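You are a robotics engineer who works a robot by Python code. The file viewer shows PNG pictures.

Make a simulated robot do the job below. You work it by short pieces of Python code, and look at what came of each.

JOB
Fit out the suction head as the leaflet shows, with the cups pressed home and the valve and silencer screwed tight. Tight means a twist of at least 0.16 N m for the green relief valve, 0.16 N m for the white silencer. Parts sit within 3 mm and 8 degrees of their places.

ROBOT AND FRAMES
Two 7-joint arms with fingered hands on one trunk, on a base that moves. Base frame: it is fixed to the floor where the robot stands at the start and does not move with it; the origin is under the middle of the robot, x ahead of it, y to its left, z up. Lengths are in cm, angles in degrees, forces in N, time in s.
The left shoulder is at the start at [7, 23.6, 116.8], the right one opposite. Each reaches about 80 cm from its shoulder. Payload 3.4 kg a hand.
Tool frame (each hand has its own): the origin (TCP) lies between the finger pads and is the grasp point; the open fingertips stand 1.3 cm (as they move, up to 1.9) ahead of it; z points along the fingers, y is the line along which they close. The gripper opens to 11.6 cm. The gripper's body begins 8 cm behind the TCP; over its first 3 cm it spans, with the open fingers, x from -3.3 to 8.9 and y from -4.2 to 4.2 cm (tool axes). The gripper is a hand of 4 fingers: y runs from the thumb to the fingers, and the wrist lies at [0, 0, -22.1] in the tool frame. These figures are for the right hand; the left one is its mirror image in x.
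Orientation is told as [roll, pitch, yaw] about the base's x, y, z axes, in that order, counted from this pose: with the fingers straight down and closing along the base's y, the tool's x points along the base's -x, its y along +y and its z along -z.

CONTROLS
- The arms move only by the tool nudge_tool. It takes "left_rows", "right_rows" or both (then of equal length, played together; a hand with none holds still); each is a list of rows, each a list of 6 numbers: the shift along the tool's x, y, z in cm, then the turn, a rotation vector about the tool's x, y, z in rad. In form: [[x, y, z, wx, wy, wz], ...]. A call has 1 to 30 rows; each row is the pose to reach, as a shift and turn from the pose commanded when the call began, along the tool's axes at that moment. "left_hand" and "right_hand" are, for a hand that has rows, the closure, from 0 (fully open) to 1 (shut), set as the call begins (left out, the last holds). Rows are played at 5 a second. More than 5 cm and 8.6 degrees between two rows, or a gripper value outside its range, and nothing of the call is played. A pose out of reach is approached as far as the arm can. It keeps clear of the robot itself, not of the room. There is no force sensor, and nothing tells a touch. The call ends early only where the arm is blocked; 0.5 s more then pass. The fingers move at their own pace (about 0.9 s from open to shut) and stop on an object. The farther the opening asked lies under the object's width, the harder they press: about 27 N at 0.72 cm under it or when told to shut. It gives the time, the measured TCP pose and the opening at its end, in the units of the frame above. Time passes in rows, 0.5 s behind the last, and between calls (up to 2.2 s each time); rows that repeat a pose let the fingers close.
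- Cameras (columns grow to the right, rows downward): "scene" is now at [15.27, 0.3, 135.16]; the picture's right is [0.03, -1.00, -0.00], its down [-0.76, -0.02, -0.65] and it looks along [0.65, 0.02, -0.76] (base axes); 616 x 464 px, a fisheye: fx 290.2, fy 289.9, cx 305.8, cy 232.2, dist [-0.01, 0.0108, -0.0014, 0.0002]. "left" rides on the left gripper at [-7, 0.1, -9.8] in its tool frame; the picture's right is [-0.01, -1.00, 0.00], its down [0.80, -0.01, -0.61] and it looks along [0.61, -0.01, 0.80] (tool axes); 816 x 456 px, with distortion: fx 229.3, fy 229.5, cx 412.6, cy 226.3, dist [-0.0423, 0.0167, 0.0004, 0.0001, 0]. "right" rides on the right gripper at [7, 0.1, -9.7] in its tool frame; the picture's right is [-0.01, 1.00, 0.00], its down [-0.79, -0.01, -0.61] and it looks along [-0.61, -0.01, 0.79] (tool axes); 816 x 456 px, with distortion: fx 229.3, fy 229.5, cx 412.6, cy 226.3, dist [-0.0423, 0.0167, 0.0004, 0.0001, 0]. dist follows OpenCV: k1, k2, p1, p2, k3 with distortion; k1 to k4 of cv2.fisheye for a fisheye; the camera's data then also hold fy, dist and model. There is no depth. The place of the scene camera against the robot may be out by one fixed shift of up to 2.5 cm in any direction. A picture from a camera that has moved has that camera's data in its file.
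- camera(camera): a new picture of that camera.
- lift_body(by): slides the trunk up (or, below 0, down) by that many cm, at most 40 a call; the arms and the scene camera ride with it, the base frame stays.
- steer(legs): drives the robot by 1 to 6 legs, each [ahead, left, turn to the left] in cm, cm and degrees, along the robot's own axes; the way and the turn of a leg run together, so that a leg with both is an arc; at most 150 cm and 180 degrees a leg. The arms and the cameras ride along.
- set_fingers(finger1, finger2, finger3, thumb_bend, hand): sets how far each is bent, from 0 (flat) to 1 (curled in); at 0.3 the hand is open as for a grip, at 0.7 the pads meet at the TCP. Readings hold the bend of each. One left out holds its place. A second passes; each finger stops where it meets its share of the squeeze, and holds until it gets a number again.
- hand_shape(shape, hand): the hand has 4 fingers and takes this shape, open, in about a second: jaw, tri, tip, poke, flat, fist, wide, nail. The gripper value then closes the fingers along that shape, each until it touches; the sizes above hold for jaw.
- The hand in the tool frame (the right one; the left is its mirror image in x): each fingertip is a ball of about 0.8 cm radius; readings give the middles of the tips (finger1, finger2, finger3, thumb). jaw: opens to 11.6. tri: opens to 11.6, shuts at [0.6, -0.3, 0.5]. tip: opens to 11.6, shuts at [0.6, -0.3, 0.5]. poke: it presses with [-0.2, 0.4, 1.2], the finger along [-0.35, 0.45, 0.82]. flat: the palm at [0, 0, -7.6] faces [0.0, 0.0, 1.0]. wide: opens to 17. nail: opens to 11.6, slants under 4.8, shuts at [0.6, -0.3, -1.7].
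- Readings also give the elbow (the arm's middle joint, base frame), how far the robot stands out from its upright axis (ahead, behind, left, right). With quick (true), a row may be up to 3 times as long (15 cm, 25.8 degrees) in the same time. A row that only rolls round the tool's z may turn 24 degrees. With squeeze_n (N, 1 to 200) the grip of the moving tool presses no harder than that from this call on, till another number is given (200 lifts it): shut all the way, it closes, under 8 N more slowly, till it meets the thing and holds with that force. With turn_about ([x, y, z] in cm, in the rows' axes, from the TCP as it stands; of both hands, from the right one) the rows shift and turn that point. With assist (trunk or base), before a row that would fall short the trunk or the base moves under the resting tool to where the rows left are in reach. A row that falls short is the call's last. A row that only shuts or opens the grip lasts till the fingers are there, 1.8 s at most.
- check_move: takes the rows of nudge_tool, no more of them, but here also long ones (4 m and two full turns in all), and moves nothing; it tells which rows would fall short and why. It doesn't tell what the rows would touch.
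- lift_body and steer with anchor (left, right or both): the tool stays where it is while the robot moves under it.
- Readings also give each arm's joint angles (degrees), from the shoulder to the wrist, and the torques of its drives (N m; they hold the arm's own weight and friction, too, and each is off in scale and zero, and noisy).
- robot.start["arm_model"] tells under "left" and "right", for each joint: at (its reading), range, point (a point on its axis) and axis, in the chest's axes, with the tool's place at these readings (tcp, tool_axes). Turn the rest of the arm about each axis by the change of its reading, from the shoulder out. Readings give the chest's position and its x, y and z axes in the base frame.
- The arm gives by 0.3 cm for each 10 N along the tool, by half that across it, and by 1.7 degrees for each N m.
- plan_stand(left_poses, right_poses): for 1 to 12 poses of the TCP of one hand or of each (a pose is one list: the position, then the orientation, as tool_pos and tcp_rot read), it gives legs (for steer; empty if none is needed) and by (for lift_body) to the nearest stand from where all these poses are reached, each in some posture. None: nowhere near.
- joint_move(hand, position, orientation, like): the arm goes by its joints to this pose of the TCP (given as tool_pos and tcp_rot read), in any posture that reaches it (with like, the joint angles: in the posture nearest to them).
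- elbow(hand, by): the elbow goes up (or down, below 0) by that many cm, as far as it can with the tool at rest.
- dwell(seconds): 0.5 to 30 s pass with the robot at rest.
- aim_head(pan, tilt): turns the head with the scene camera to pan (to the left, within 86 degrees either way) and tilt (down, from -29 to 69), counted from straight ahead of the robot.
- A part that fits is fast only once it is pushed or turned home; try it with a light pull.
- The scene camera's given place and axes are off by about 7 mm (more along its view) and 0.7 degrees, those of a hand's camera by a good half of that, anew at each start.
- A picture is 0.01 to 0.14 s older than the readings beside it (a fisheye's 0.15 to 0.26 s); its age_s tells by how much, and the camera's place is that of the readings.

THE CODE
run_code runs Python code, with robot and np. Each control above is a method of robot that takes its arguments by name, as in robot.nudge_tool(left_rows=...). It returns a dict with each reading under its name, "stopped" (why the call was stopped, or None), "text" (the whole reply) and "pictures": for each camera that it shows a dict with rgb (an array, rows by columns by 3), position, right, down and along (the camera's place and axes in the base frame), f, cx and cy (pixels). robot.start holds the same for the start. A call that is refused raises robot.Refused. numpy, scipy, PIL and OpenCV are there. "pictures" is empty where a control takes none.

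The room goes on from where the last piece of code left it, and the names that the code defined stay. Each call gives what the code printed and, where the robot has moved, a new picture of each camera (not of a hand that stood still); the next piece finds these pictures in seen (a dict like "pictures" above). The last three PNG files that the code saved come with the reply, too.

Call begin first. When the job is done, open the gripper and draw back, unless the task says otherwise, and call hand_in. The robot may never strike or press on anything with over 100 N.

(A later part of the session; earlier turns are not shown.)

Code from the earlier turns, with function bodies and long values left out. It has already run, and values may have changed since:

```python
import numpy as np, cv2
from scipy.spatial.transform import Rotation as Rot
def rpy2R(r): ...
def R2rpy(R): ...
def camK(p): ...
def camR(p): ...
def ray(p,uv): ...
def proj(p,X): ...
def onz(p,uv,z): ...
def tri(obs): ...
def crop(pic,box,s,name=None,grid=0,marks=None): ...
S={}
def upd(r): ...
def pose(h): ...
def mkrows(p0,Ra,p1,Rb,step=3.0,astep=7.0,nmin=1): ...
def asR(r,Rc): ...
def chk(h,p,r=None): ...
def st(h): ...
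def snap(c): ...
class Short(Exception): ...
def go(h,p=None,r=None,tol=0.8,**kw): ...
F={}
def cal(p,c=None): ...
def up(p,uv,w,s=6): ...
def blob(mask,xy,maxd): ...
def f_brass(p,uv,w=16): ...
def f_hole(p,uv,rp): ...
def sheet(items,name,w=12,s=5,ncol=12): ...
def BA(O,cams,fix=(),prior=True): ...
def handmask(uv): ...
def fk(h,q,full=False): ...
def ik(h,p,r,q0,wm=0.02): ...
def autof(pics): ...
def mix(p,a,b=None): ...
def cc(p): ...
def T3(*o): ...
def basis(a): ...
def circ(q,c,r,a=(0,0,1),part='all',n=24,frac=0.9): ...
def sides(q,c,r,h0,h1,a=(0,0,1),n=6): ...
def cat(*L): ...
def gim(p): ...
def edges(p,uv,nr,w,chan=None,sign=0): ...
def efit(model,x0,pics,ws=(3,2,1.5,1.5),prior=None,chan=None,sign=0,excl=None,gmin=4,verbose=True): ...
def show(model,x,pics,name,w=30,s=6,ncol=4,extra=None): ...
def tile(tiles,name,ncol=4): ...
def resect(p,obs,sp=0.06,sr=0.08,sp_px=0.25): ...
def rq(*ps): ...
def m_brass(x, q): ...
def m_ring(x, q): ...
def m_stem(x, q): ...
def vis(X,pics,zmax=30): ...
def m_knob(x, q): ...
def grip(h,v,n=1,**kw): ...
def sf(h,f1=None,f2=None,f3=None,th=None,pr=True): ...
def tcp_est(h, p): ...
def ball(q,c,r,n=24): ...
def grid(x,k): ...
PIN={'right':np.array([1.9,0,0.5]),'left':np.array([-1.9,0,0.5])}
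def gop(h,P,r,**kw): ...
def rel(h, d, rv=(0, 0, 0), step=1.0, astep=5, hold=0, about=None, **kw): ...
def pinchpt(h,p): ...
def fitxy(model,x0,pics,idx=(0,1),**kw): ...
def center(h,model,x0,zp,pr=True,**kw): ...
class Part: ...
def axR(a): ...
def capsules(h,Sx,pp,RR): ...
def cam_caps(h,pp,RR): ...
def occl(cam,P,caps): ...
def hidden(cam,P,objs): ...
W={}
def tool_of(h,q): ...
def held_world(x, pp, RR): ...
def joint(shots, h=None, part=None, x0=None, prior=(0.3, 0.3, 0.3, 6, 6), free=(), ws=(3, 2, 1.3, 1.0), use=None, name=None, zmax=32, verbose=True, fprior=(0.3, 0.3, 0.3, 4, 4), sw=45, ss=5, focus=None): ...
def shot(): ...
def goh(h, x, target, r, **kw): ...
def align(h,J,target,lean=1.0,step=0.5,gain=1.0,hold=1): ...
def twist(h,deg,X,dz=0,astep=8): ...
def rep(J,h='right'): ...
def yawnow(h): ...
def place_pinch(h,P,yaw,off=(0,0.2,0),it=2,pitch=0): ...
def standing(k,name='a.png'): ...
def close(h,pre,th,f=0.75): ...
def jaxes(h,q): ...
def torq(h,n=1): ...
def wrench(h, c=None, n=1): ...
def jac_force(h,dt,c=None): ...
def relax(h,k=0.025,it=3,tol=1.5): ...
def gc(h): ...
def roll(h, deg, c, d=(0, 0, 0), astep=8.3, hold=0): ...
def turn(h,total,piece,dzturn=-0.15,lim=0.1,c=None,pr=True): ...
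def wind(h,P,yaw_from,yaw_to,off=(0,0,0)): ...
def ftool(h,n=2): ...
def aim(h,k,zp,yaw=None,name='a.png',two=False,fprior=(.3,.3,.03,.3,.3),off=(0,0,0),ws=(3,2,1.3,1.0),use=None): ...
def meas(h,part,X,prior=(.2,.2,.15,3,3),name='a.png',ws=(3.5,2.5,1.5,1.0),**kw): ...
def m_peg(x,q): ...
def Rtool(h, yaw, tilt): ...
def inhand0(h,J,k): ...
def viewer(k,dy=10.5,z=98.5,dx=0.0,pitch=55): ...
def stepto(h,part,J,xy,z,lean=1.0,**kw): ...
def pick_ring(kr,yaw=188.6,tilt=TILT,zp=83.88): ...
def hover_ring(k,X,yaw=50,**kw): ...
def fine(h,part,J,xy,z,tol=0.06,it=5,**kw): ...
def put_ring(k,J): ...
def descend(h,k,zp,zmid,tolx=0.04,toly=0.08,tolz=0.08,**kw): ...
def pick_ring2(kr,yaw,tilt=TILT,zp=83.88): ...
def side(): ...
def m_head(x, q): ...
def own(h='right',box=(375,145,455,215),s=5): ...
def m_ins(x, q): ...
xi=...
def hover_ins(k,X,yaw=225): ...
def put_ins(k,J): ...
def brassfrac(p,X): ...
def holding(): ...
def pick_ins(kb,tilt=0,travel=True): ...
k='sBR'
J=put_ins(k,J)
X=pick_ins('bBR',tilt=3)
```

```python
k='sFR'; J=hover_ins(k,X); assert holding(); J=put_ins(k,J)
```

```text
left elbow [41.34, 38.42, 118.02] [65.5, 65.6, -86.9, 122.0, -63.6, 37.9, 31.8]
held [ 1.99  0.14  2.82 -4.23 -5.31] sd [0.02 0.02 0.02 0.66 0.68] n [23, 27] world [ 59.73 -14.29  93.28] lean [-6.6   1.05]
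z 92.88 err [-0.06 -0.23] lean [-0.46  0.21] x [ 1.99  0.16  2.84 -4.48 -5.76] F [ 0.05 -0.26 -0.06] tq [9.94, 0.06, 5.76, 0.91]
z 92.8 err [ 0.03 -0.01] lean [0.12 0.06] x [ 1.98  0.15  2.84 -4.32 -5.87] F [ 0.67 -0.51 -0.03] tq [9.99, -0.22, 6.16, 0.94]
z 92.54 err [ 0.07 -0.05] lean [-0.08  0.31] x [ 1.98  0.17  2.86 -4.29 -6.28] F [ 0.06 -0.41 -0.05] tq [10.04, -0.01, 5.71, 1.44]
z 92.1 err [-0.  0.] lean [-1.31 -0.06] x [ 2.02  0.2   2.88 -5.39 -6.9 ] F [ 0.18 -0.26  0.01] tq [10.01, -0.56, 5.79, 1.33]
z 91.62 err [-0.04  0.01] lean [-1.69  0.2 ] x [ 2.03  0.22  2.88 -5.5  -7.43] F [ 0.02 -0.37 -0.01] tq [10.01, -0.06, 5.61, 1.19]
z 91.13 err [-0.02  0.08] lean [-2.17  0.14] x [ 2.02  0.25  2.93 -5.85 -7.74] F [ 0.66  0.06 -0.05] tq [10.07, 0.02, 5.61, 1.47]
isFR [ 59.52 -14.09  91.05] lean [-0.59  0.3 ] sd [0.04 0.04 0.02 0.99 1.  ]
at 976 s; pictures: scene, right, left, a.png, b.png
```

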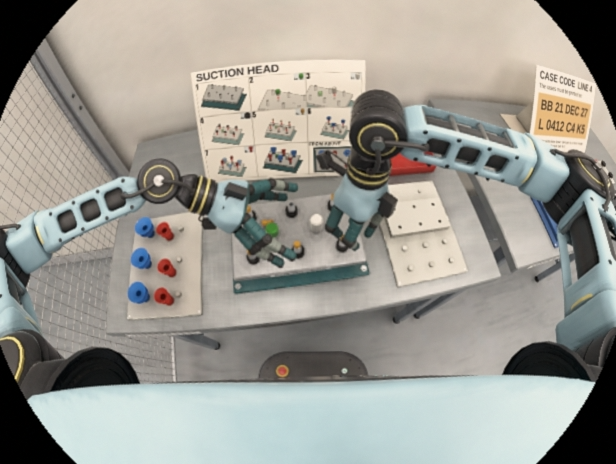

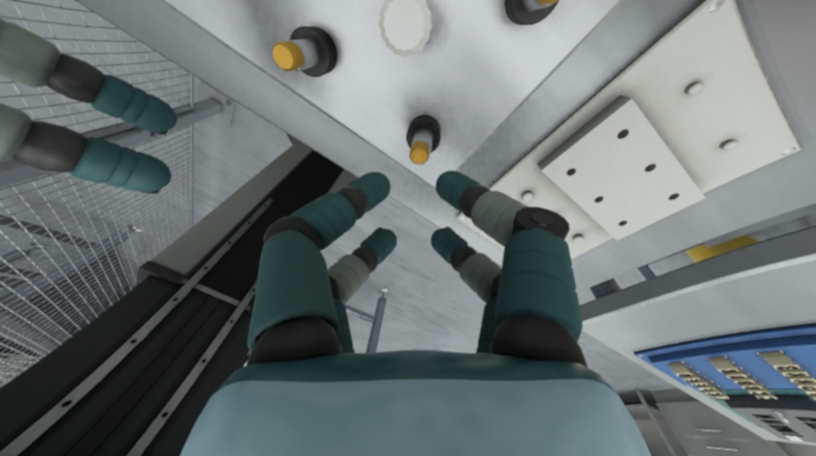

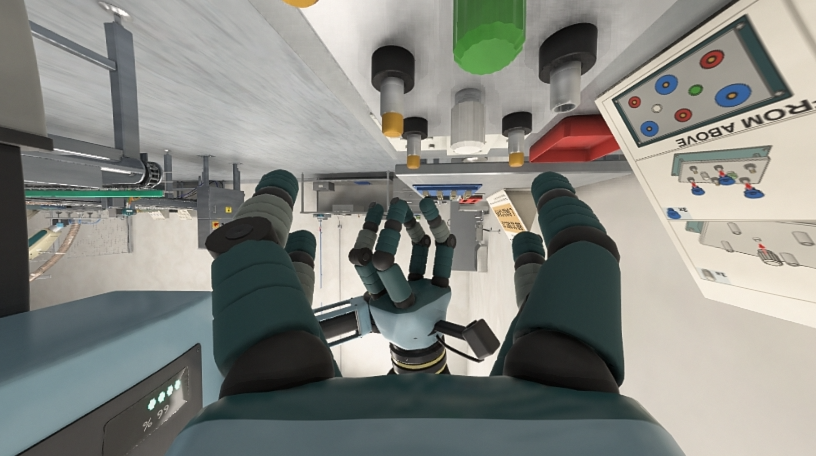

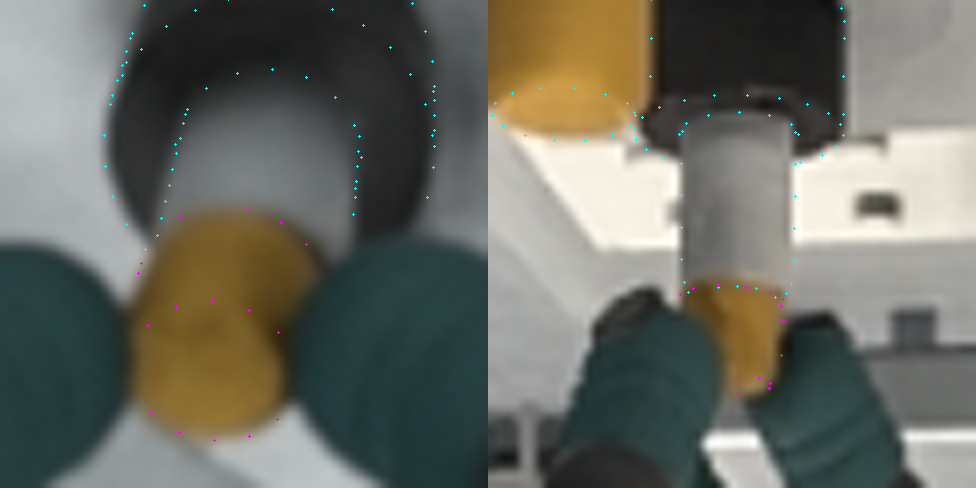

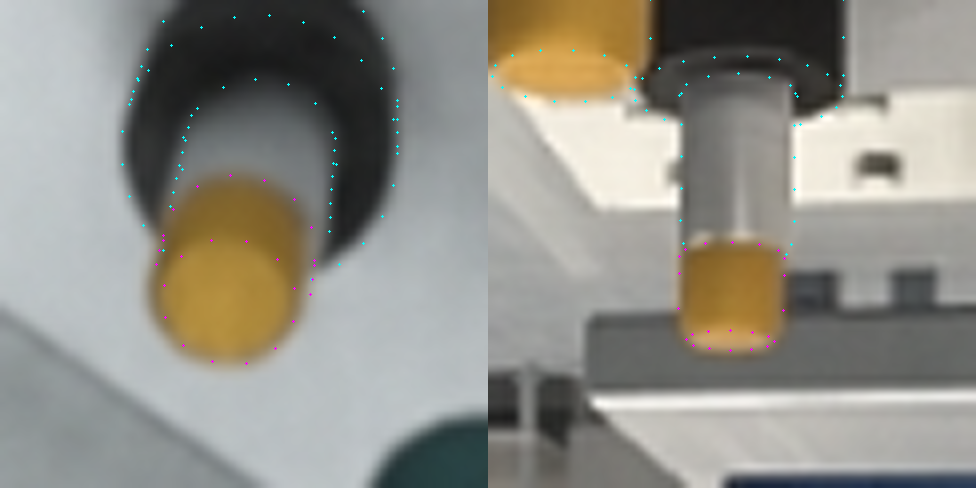

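```python
rel('right',[0,0,3],step=1.5); viewer('sBL',dy=11.5)
def tuck(h):
    sf(h,0.595,0.6,0.3,0.595,pr=False); sf(h,None,0.6,0.3,None,pr=False)
    for i in range(3): sf(h,None,1.0,None,None,pr=False)
    for i in range(4): sf(h,None,None,0.9,None,pr=(i==3))
gop('right',[60,-14,102],[0,0,200],show=False); tuck('right')
def lying(shots,x0,name='a.png'):
    Jq=joint(shots,free=['rsBM'],fprior=(.02,.02,.02,.3,.3),verbose=False); QQ=[q for q in Jq['Q'] if q['cam']=='right']
    x=fitxy(m_ins,x0,QQ,idx=(0,1,3),ws=(3,2,1.5,1)); show(m_ins,x,QQ,name,w=26,s=8); return x
gop('right',[63,0,97.5],[0,0,190],hold=1); B1=shot()
gop('right',[65,1.5,97.5],[0,0,100],hold=1); B2=shot()
xi[2]=89.68; xi[4]=0; xi[6]=1.4
xi=lying([B1,B2],xi)
```

```text
left elbow [37.39, 40.45, 119.56] [59.9, 74.7, -76.5, 92.0, -40.3, 67.6, -3.4]
{'finger3': 0.9} w 3.26 [0.59, 0.99, 0.71, 0.59] [[1.91, 2.44, 0.5], [-1.9, -1.99, -4.14], [-1.88, -0.57, 0.18], [1.82, -2.4, 0.45]]
right t 994.9 pos [61.14, -0.84, 97.93] rot [0.2, -0.1, -169.8] w 3.27 q [83.6, 3.1, -89.9, 89.4, -96.5, 89.7, -13.7]
right t 998.0 pos [64.43, 3.72, 97.88] rot [0.0, 0.0, 99.9] w 3.27 q [82.2, -8.4, -87.4, 69.7, -98.5, 90.7, 68.2]
fit [ 65.01   1.48 101.73] n 76 of 76 med 0.01
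at 998 s; pictures: scene, right, left, a.png
```

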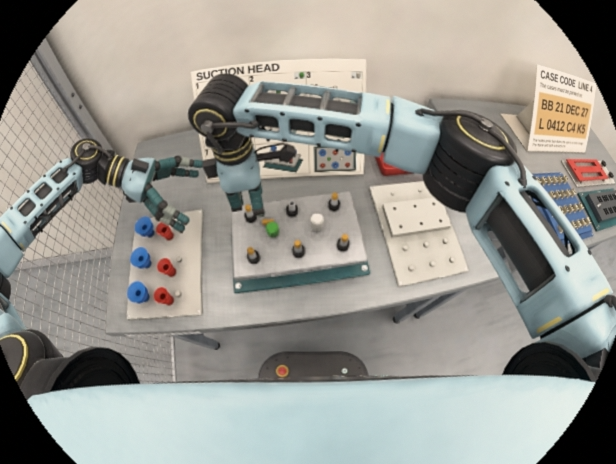

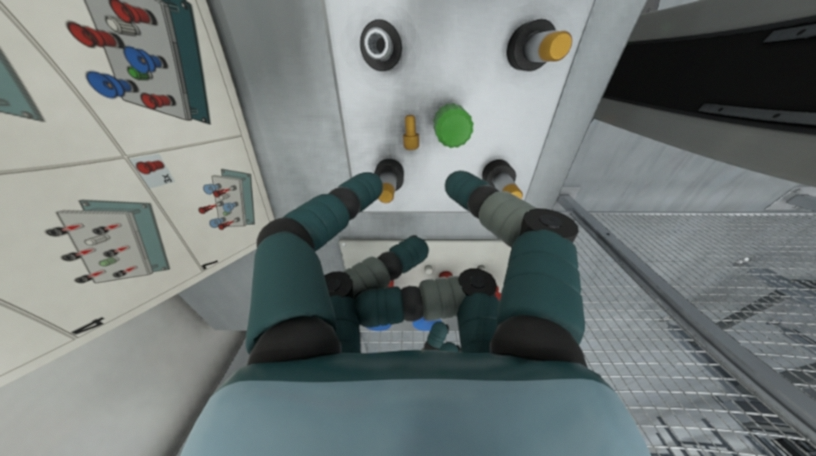

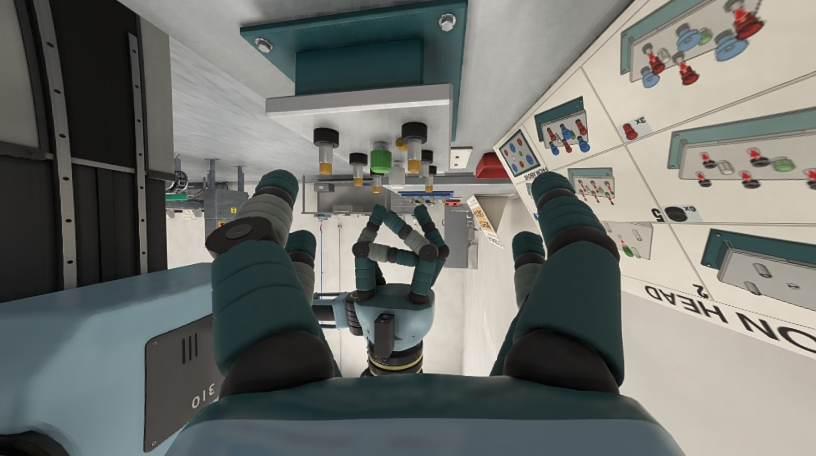

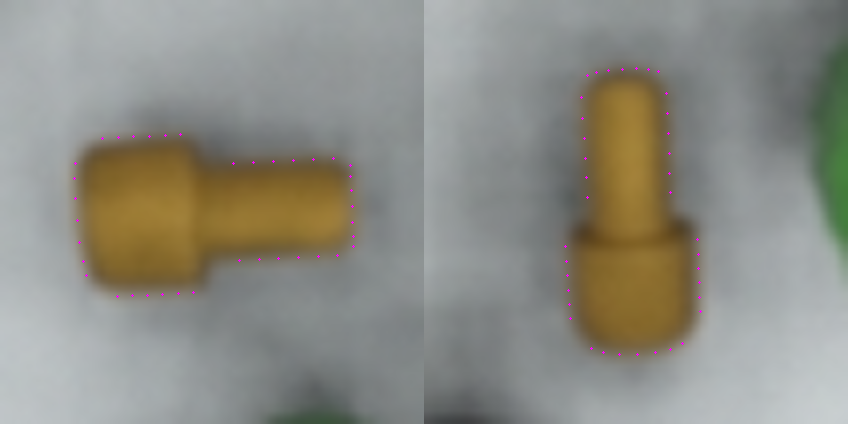

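```python
for i in range(8):
    sf('right',None,None,0.9,None,pr=False)
    if S['right_fingertips'][2][2]<-1.75: break
sf('right',0.6,None,None,0.6)
ax=np.array([np.cos(np.radians(xi[3])),np.sin(np.radians(xi[3]))]); mid=xi[:2]-0.185*ax; print(mid)
def reg_place(P,R,it=4,tol=0.06,off=(0,0,0),step=0.6):
    for i in range(it+1):
        Jq=joint([shot()],free=['rsBM'],fprior=(.02,.02,.02,.3,.3),verbose=False,ws=(2,1.3,1)); pp,RR=tool_of('right',Jq['Q'][0])
        d=np.array(P)-(pp+RR@(PIN['right']+off)); rv=np.degrees(Rot.from_matrix(R@RR.T).as_rotvec()); print('err',d,rv,wrench('right'))
        if (np.linalg.norm(d)<tol and np.linalg.norm(rv)<0.7) or i==it: break
        rel('right',d,rv if np.linalg.norm(rv)>0.5 else (0,0,0),step=step,hold=1)
    return Jq
Rl=Rtool('right',11.7,4)
gop('right',[*mid,96],Rl,hold=1); reg_place([*mid,94],Rl,it=2,tol=0.1); Jq=reg_place([*mid,91.6],Rl,it=2,tol=0.1)
tile([crop(Jq['Q'][0],(300,100,530,300),3.5),crop(Jq['Q'][1],(300,80,530,280),3.5)],'a.png')
```

```text
{'finger1': 0.6, 'thumb_bend': 0.6} w 3.0 [0.6, 1.0, 0.76, 0.6] [[1.9, 2.19, 0.43], [-1.91, -2.0, -4.21], [-1.93, 0.09, -0.4], [1.85, -2.35, 0.47]]
[65.04  1.3 ]
right t 1009.3 pos [66.84, 1.93, 96.78] rot [0.1, -3.9, 11.5] w 3.0 q [78.8, -4.1, -85.6, 73.0, -105.8, 89.8, 155.0]
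err [-0.01 -0.15 -2.19] [-0.09 -0.09  0.09] [-0.41  0.55  0.01]
err [-0.22  0.08  0.05] [ 0.05 -0.13  0.05] [-0.5  -0.01  0.01]
err [ 0.03 -0.    0.02] [-0.04 -0.01  0.05] [-0.14  0.17  0.  ]
err [ 0.03 -0.   -2.38] [-0.04 -0.02  0.05] [-0.14  0.17  0.  ]
err [0.04 0.1  0.04] [ 0.02 -0.04  0.05] [-0.11 -0.14 -0.05]
err [-0.01 -0.06  0.04] [ 0.04 -0.02 -0.  ] [-0.04  0.34 -0.04]
at 1013 s; pictures: scene, right, a.png
```

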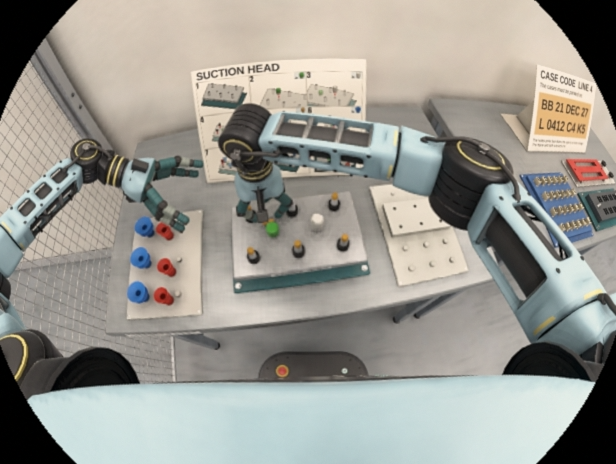

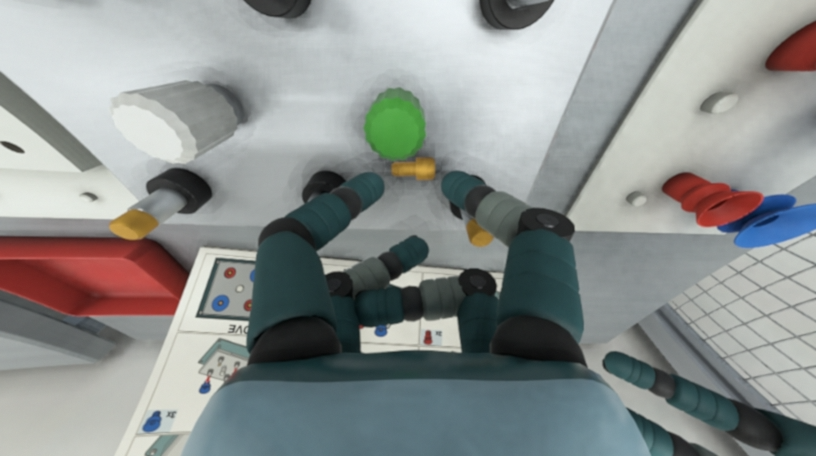

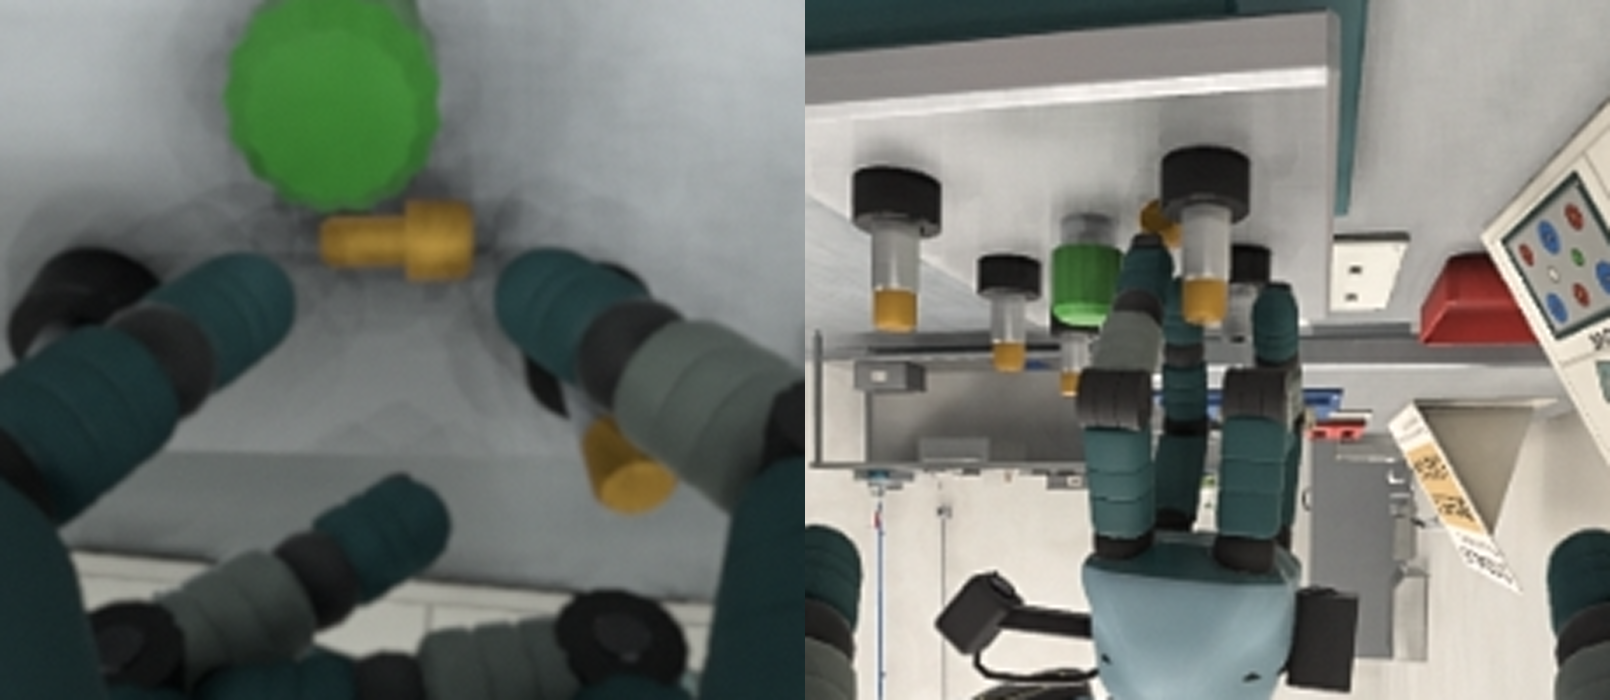

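```python
Jq=reg_place([*mid,90.5],Rl,it=2,tol=0.06,step=0.4); Jq=reg_place([*mid,90.0],Rl,it=2,tol=0.05,step=0.3); print(S['right_joint torques'],S['right_fingertips'])
q=Jq['Q'][0]; pp,RR=tool_of('right',q); tips=[pp+RR@np.array(t) for t in S['right_fingertips']]
tile([crop(q,(355,140,475,220),8,marks=[proj(q,[*(xi[:2]+ax*s),89.98]) for s in (-2.3,-1.4,1.03,2)]),crop(Jq['Q'][1],(350,100,470,180),8)],'a.png',1)
```

```text
err [-0.01 -0.06 -1.06] [ 0.04 -0.02 -0.  ] [-0.04  0.34 -0.04]
err [ 0.02 -0.   -0.01] [-0.03  0.01  0.01] [-0.5   0.03  0.01]
err [ 0.02 -0.   -0.51] [-0.03  0.01  0.01] [-0.5   0.03  0.01]
err [ 0.02  0.04 -0.07] [0.06 0.02 0.02] [-0.49 -0.14 -0.02]
err [-0.05 -0.   -0.01] [0.07 0.03 0.05] [-0.23  0.08 -0.06]
[11.68, -2.71, 5.32, 1.15, -0.06, -0.08, -0.06] [[1.9, 2.19, 0.43], [-1.91, -2.0, -4.21], [-1.93, 0.09, -0.4], [1.85, -2.35, 0.47]]
at 1016 s; pictures: scene, right, a.png
```

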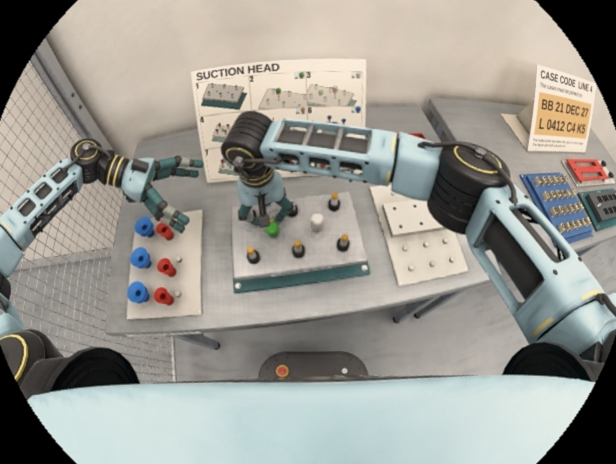

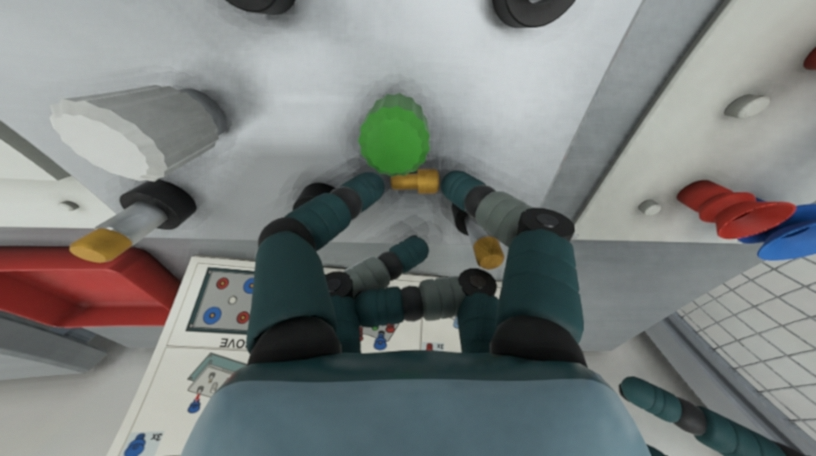

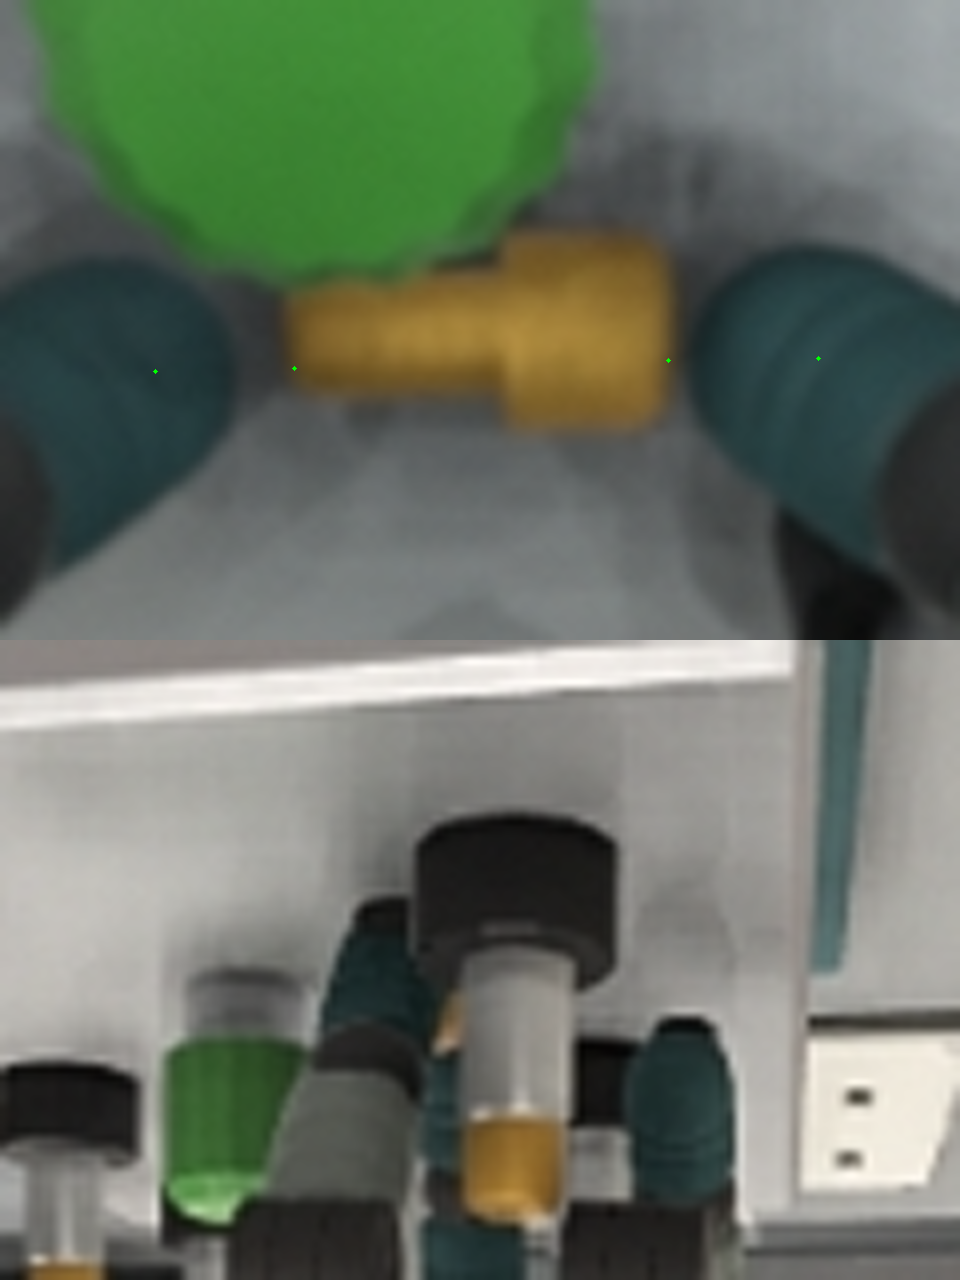

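```python
rel('right',[-0.04,0,-0.18],hold=1); print(S['right_joint torques']); bx=(355,145,475,220); tl=[own(box=bx)]
for b in (0.615,0.63):
    sf('right',b,None,None,b); tl.append(own(box=bx))
rel('right',[0,0,0.9],step=0.3); tl.append(own(box=bx)); print(S['right_width'],S['right_fingertips'])
tile(tl,'a.png',2)
```

```text
[8.62, -3.33, 3.38, 1.44, 0.6, -0.42, 0.04]
{'finger1': 0.615, 'thumb_bend': 0.615} w 2.76 [0.62, 1.0, 0.76, 0.59] [[1.84, 2.03, 0.44], [-1.91, -2.0, -4.21], [-1.93, 0.09, -0.4], [1.8, -2.16, 0.43]]
{'finger1': 0.63, 'thumb_bend': 0.63} w 2.41 [0.63, 1.0, 0.76, 0.63] [[1.95, 1.75, 0.35], [-1.91, -2.0, -4.21], [-1.93, 0.09, -0.4], [1.87, -2.05, 0.58]]
2.35 [[1.95, 1.75, 0.35], [-1.91, -2.0, -4.21], [-1.93, 0.09, -0.4], [1.97, -2.01, 0.5]]
at 1020 s; pictures: scene, right, a.png
```

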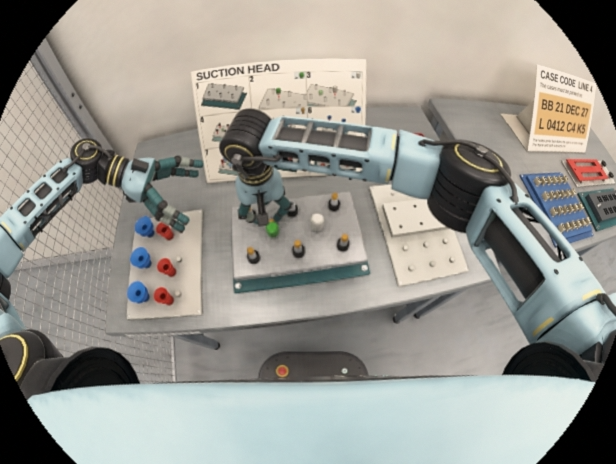

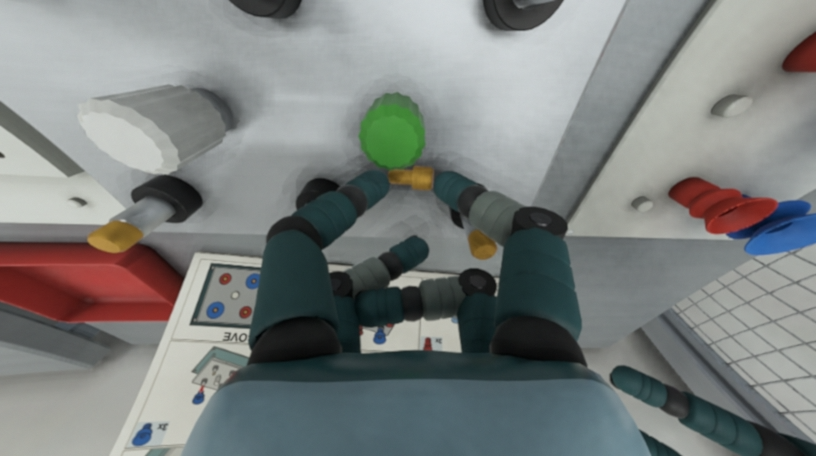

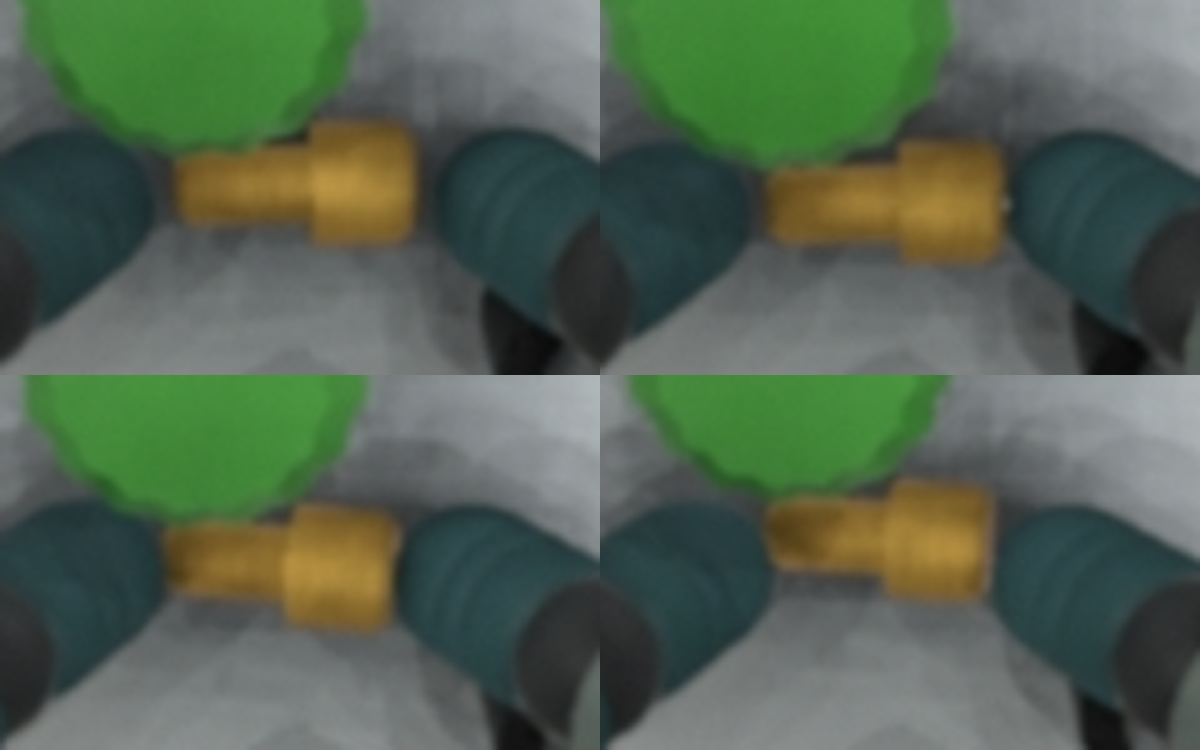

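```python
import inspect
import glob
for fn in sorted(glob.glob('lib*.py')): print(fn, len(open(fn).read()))
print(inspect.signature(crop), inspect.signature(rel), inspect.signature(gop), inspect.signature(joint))
sh=shot()
from PIL import Image
Image.fromarray(sh['right']['rgb']).resize((1632,912),Image.LANCZOS).save('a.png')
Image.fromarray(sh['left']['rgb']).resize((1632,912),Image.LANCZOS).save('b.png')
```

```text
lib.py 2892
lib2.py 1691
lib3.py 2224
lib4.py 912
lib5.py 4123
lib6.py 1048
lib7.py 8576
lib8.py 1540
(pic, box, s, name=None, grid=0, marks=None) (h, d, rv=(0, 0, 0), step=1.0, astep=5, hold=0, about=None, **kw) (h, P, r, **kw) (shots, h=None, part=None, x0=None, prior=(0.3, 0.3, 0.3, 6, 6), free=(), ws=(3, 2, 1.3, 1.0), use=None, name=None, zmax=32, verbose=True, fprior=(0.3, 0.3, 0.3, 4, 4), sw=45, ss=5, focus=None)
at 1020 s; pictures: a.png, b.png
```

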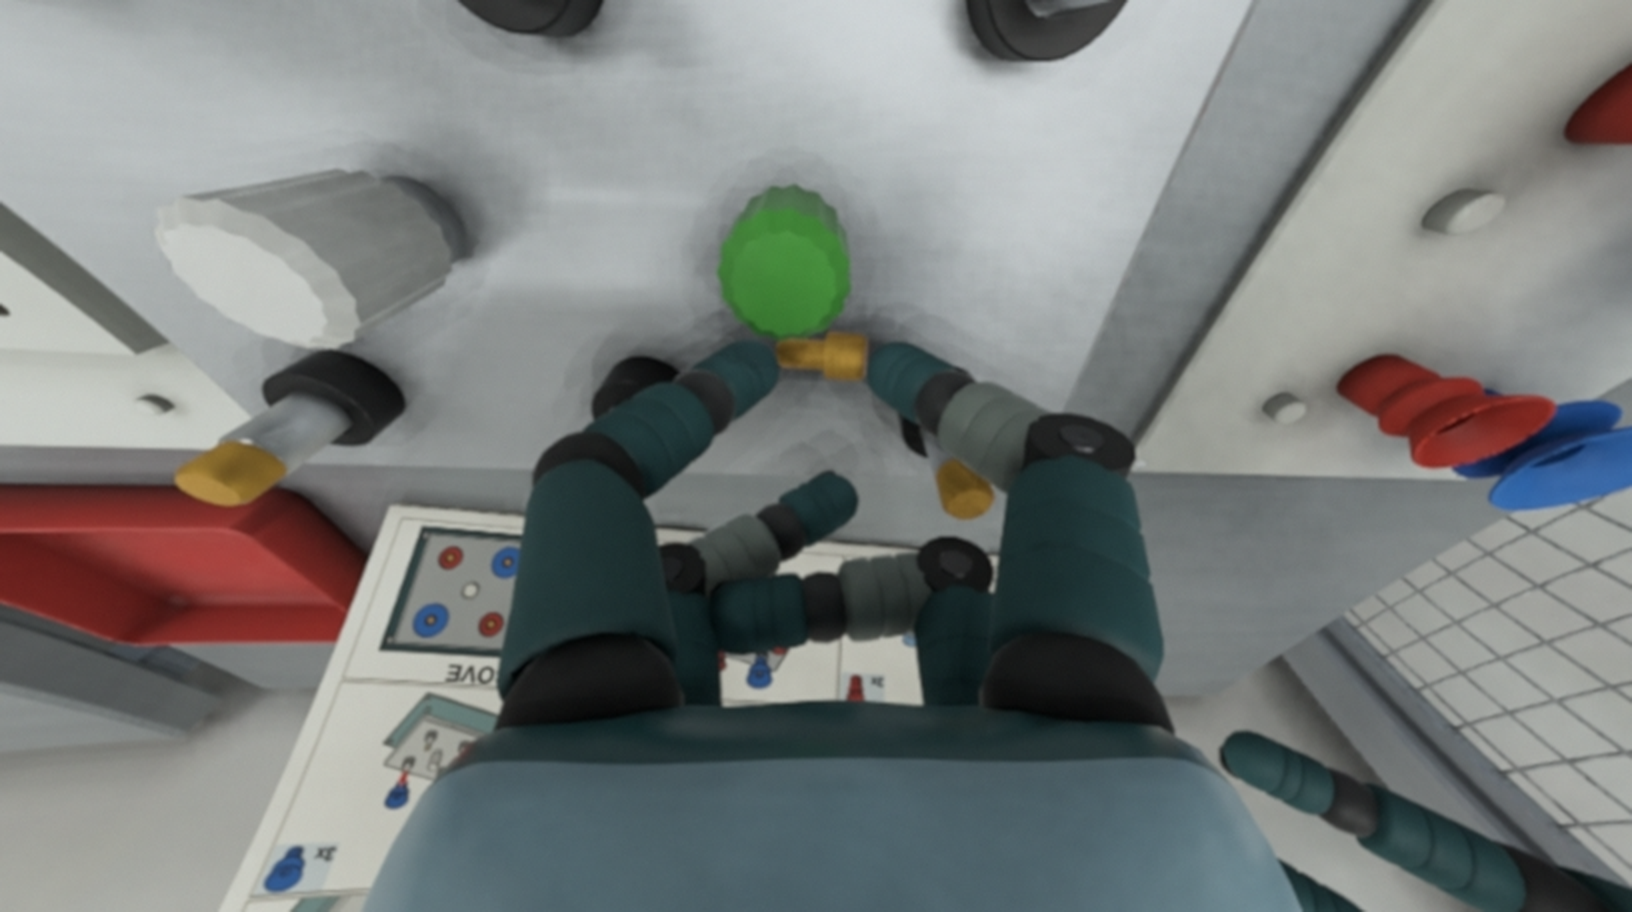

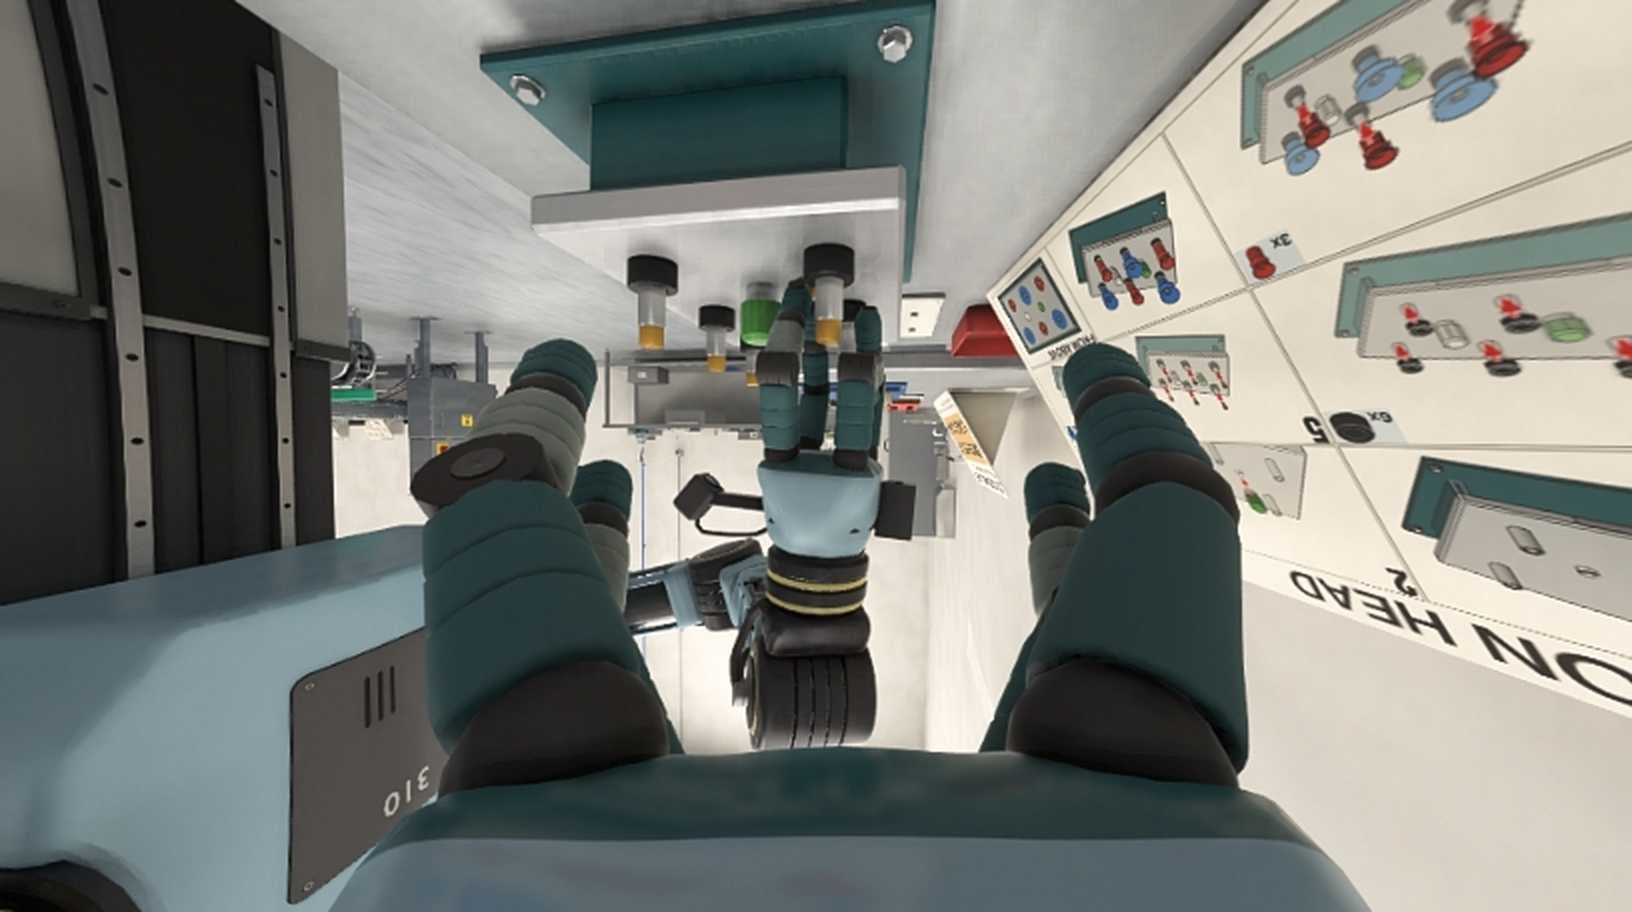

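```python
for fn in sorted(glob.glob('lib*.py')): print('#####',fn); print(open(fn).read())
a=crop(sh['right'],(370,150,460,210),12,'a.png'); b=crop(sh['left'],(370,115,450,185),12,'b.png')
```

```text
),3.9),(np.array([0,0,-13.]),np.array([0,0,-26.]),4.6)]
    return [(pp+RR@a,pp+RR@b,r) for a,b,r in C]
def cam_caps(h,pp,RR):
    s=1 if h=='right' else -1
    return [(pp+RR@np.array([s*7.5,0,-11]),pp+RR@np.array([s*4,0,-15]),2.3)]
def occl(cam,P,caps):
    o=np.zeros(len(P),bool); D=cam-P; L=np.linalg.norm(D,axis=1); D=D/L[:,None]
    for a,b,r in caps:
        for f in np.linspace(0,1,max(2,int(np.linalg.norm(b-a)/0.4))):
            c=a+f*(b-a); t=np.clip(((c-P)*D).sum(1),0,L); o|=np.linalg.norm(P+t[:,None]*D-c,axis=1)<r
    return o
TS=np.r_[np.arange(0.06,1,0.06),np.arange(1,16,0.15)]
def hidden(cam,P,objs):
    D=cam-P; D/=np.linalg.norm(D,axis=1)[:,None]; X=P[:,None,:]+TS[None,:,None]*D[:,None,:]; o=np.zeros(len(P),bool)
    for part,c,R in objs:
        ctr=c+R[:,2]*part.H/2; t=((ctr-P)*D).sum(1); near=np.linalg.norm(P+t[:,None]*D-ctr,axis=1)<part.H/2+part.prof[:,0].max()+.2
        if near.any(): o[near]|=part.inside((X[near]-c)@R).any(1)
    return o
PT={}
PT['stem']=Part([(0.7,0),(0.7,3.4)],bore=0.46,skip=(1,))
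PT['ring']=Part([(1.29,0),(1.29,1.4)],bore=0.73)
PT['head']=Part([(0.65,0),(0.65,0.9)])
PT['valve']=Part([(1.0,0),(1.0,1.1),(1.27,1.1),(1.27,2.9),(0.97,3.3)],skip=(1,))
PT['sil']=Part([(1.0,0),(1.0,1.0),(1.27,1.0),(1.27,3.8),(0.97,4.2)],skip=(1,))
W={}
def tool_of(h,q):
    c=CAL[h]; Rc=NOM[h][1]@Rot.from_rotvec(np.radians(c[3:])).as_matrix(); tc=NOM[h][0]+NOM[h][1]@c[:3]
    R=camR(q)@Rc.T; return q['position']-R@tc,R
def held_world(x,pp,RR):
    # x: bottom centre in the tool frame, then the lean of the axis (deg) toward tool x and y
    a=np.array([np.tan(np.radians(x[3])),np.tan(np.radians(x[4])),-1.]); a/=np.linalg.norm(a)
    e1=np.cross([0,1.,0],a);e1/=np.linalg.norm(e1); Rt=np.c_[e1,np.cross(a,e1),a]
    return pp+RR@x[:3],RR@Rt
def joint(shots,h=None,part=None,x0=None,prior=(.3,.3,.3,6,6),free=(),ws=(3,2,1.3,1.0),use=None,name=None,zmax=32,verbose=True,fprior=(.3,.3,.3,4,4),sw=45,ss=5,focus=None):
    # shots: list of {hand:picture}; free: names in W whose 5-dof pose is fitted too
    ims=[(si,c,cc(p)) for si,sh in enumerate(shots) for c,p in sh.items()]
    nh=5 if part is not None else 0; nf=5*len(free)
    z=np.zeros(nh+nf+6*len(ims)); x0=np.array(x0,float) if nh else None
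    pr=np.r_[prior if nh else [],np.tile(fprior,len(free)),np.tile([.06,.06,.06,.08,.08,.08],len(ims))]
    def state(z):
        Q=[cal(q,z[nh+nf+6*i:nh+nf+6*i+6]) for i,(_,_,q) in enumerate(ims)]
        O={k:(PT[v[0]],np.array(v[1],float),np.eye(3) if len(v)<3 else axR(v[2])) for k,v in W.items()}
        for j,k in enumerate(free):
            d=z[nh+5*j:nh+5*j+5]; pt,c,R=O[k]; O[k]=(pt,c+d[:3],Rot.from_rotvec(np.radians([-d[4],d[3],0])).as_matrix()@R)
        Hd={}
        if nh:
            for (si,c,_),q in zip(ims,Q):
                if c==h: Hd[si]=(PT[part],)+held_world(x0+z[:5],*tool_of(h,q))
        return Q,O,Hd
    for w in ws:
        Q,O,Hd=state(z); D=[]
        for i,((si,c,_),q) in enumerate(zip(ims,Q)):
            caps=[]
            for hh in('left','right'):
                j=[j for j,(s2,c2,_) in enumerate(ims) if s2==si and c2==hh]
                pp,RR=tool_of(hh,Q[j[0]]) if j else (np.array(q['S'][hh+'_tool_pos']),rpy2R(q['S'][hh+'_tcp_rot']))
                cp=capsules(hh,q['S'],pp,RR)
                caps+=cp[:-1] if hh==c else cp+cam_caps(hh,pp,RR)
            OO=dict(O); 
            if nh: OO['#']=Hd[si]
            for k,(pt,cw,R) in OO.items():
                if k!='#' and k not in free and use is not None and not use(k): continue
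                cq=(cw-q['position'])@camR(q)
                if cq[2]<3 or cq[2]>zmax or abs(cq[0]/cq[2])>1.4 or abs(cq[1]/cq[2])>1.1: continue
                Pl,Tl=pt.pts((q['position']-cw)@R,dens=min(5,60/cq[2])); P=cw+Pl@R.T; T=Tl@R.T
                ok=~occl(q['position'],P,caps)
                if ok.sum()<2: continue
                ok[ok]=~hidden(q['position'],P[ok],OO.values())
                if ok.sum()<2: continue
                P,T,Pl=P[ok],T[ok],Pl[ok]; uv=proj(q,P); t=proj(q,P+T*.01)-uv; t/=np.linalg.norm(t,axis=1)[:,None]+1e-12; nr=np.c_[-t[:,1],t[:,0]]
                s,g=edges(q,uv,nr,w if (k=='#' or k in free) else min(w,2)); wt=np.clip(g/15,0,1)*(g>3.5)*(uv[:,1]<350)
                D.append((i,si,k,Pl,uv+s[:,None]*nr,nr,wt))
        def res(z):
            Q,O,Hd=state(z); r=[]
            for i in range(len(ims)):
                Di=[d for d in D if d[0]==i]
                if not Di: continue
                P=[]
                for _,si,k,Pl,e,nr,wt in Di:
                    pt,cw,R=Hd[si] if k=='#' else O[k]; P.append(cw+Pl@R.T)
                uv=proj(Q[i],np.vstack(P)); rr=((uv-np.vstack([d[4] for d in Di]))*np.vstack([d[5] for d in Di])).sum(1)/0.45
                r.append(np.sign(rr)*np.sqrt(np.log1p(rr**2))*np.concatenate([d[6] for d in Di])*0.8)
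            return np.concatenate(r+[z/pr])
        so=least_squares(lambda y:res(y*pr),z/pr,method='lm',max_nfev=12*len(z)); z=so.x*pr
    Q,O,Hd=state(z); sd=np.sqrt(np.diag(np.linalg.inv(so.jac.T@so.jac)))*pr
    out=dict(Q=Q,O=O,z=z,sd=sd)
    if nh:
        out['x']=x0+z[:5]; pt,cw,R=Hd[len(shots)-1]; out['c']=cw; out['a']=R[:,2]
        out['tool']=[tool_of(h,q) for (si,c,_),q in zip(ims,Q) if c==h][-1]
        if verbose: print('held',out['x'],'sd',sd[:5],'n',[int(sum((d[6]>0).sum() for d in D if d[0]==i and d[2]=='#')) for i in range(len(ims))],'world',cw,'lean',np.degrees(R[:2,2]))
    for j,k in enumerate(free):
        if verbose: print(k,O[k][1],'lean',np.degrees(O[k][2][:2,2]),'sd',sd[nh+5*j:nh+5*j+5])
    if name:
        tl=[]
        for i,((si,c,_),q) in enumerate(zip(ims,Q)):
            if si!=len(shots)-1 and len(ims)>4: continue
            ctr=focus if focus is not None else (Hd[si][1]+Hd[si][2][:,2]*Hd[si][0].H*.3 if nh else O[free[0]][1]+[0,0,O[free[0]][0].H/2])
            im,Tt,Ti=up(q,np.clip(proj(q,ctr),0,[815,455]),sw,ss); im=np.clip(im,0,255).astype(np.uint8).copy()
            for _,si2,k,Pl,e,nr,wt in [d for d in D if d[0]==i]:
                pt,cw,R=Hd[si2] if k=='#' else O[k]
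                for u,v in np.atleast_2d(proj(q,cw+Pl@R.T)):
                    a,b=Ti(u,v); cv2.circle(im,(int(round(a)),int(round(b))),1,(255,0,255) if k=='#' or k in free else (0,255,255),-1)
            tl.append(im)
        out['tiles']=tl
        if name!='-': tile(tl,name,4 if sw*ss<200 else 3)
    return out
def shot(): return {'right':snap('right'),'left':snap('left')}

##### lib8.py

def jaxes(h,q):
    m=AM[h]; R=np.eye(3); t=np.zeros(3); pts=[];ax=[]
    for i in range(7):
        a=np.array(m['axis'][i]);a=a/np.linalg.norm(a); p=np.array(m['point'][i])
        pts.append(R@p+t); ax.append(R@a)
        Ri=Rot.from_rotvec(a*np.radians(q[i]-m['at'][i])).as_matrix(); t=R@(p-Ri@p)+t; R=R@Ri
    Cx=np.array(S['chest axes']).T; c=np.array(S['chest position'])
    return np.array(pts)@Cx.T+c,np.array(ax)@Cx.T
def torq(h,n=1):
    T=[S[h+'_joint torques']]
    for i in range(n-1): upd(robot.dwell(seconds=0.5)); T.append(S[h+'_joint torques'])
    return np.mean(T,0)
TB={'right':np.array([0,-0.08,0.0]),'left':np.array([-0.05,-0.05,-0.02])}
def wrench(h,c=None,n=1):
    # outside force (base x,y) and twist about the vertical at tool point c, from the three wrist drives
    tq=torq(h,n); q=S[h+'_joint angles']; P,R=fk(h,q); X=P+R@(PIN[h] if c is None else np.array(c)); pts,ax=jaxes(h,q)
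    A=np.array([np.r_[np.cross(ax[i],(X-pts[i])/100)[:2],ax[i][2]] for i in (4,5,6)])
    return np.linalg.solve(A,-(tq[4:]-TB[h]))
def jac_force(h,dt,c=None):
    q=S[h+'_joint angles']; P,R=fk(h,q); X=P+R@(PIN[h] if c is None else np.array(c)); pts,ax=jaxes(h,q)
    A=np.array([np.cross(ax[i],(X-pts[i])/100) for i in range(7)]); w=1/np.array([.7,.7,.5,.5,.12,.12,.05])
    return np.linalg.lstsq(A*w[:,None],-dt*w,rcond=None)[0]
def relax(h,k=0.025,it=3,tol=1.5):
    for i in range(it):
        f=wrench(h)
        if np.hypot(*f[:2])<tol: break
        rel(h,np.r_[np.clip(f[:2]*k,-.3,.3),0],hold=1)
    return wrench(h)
at 1020 s; pictures: a.png, b.png
```

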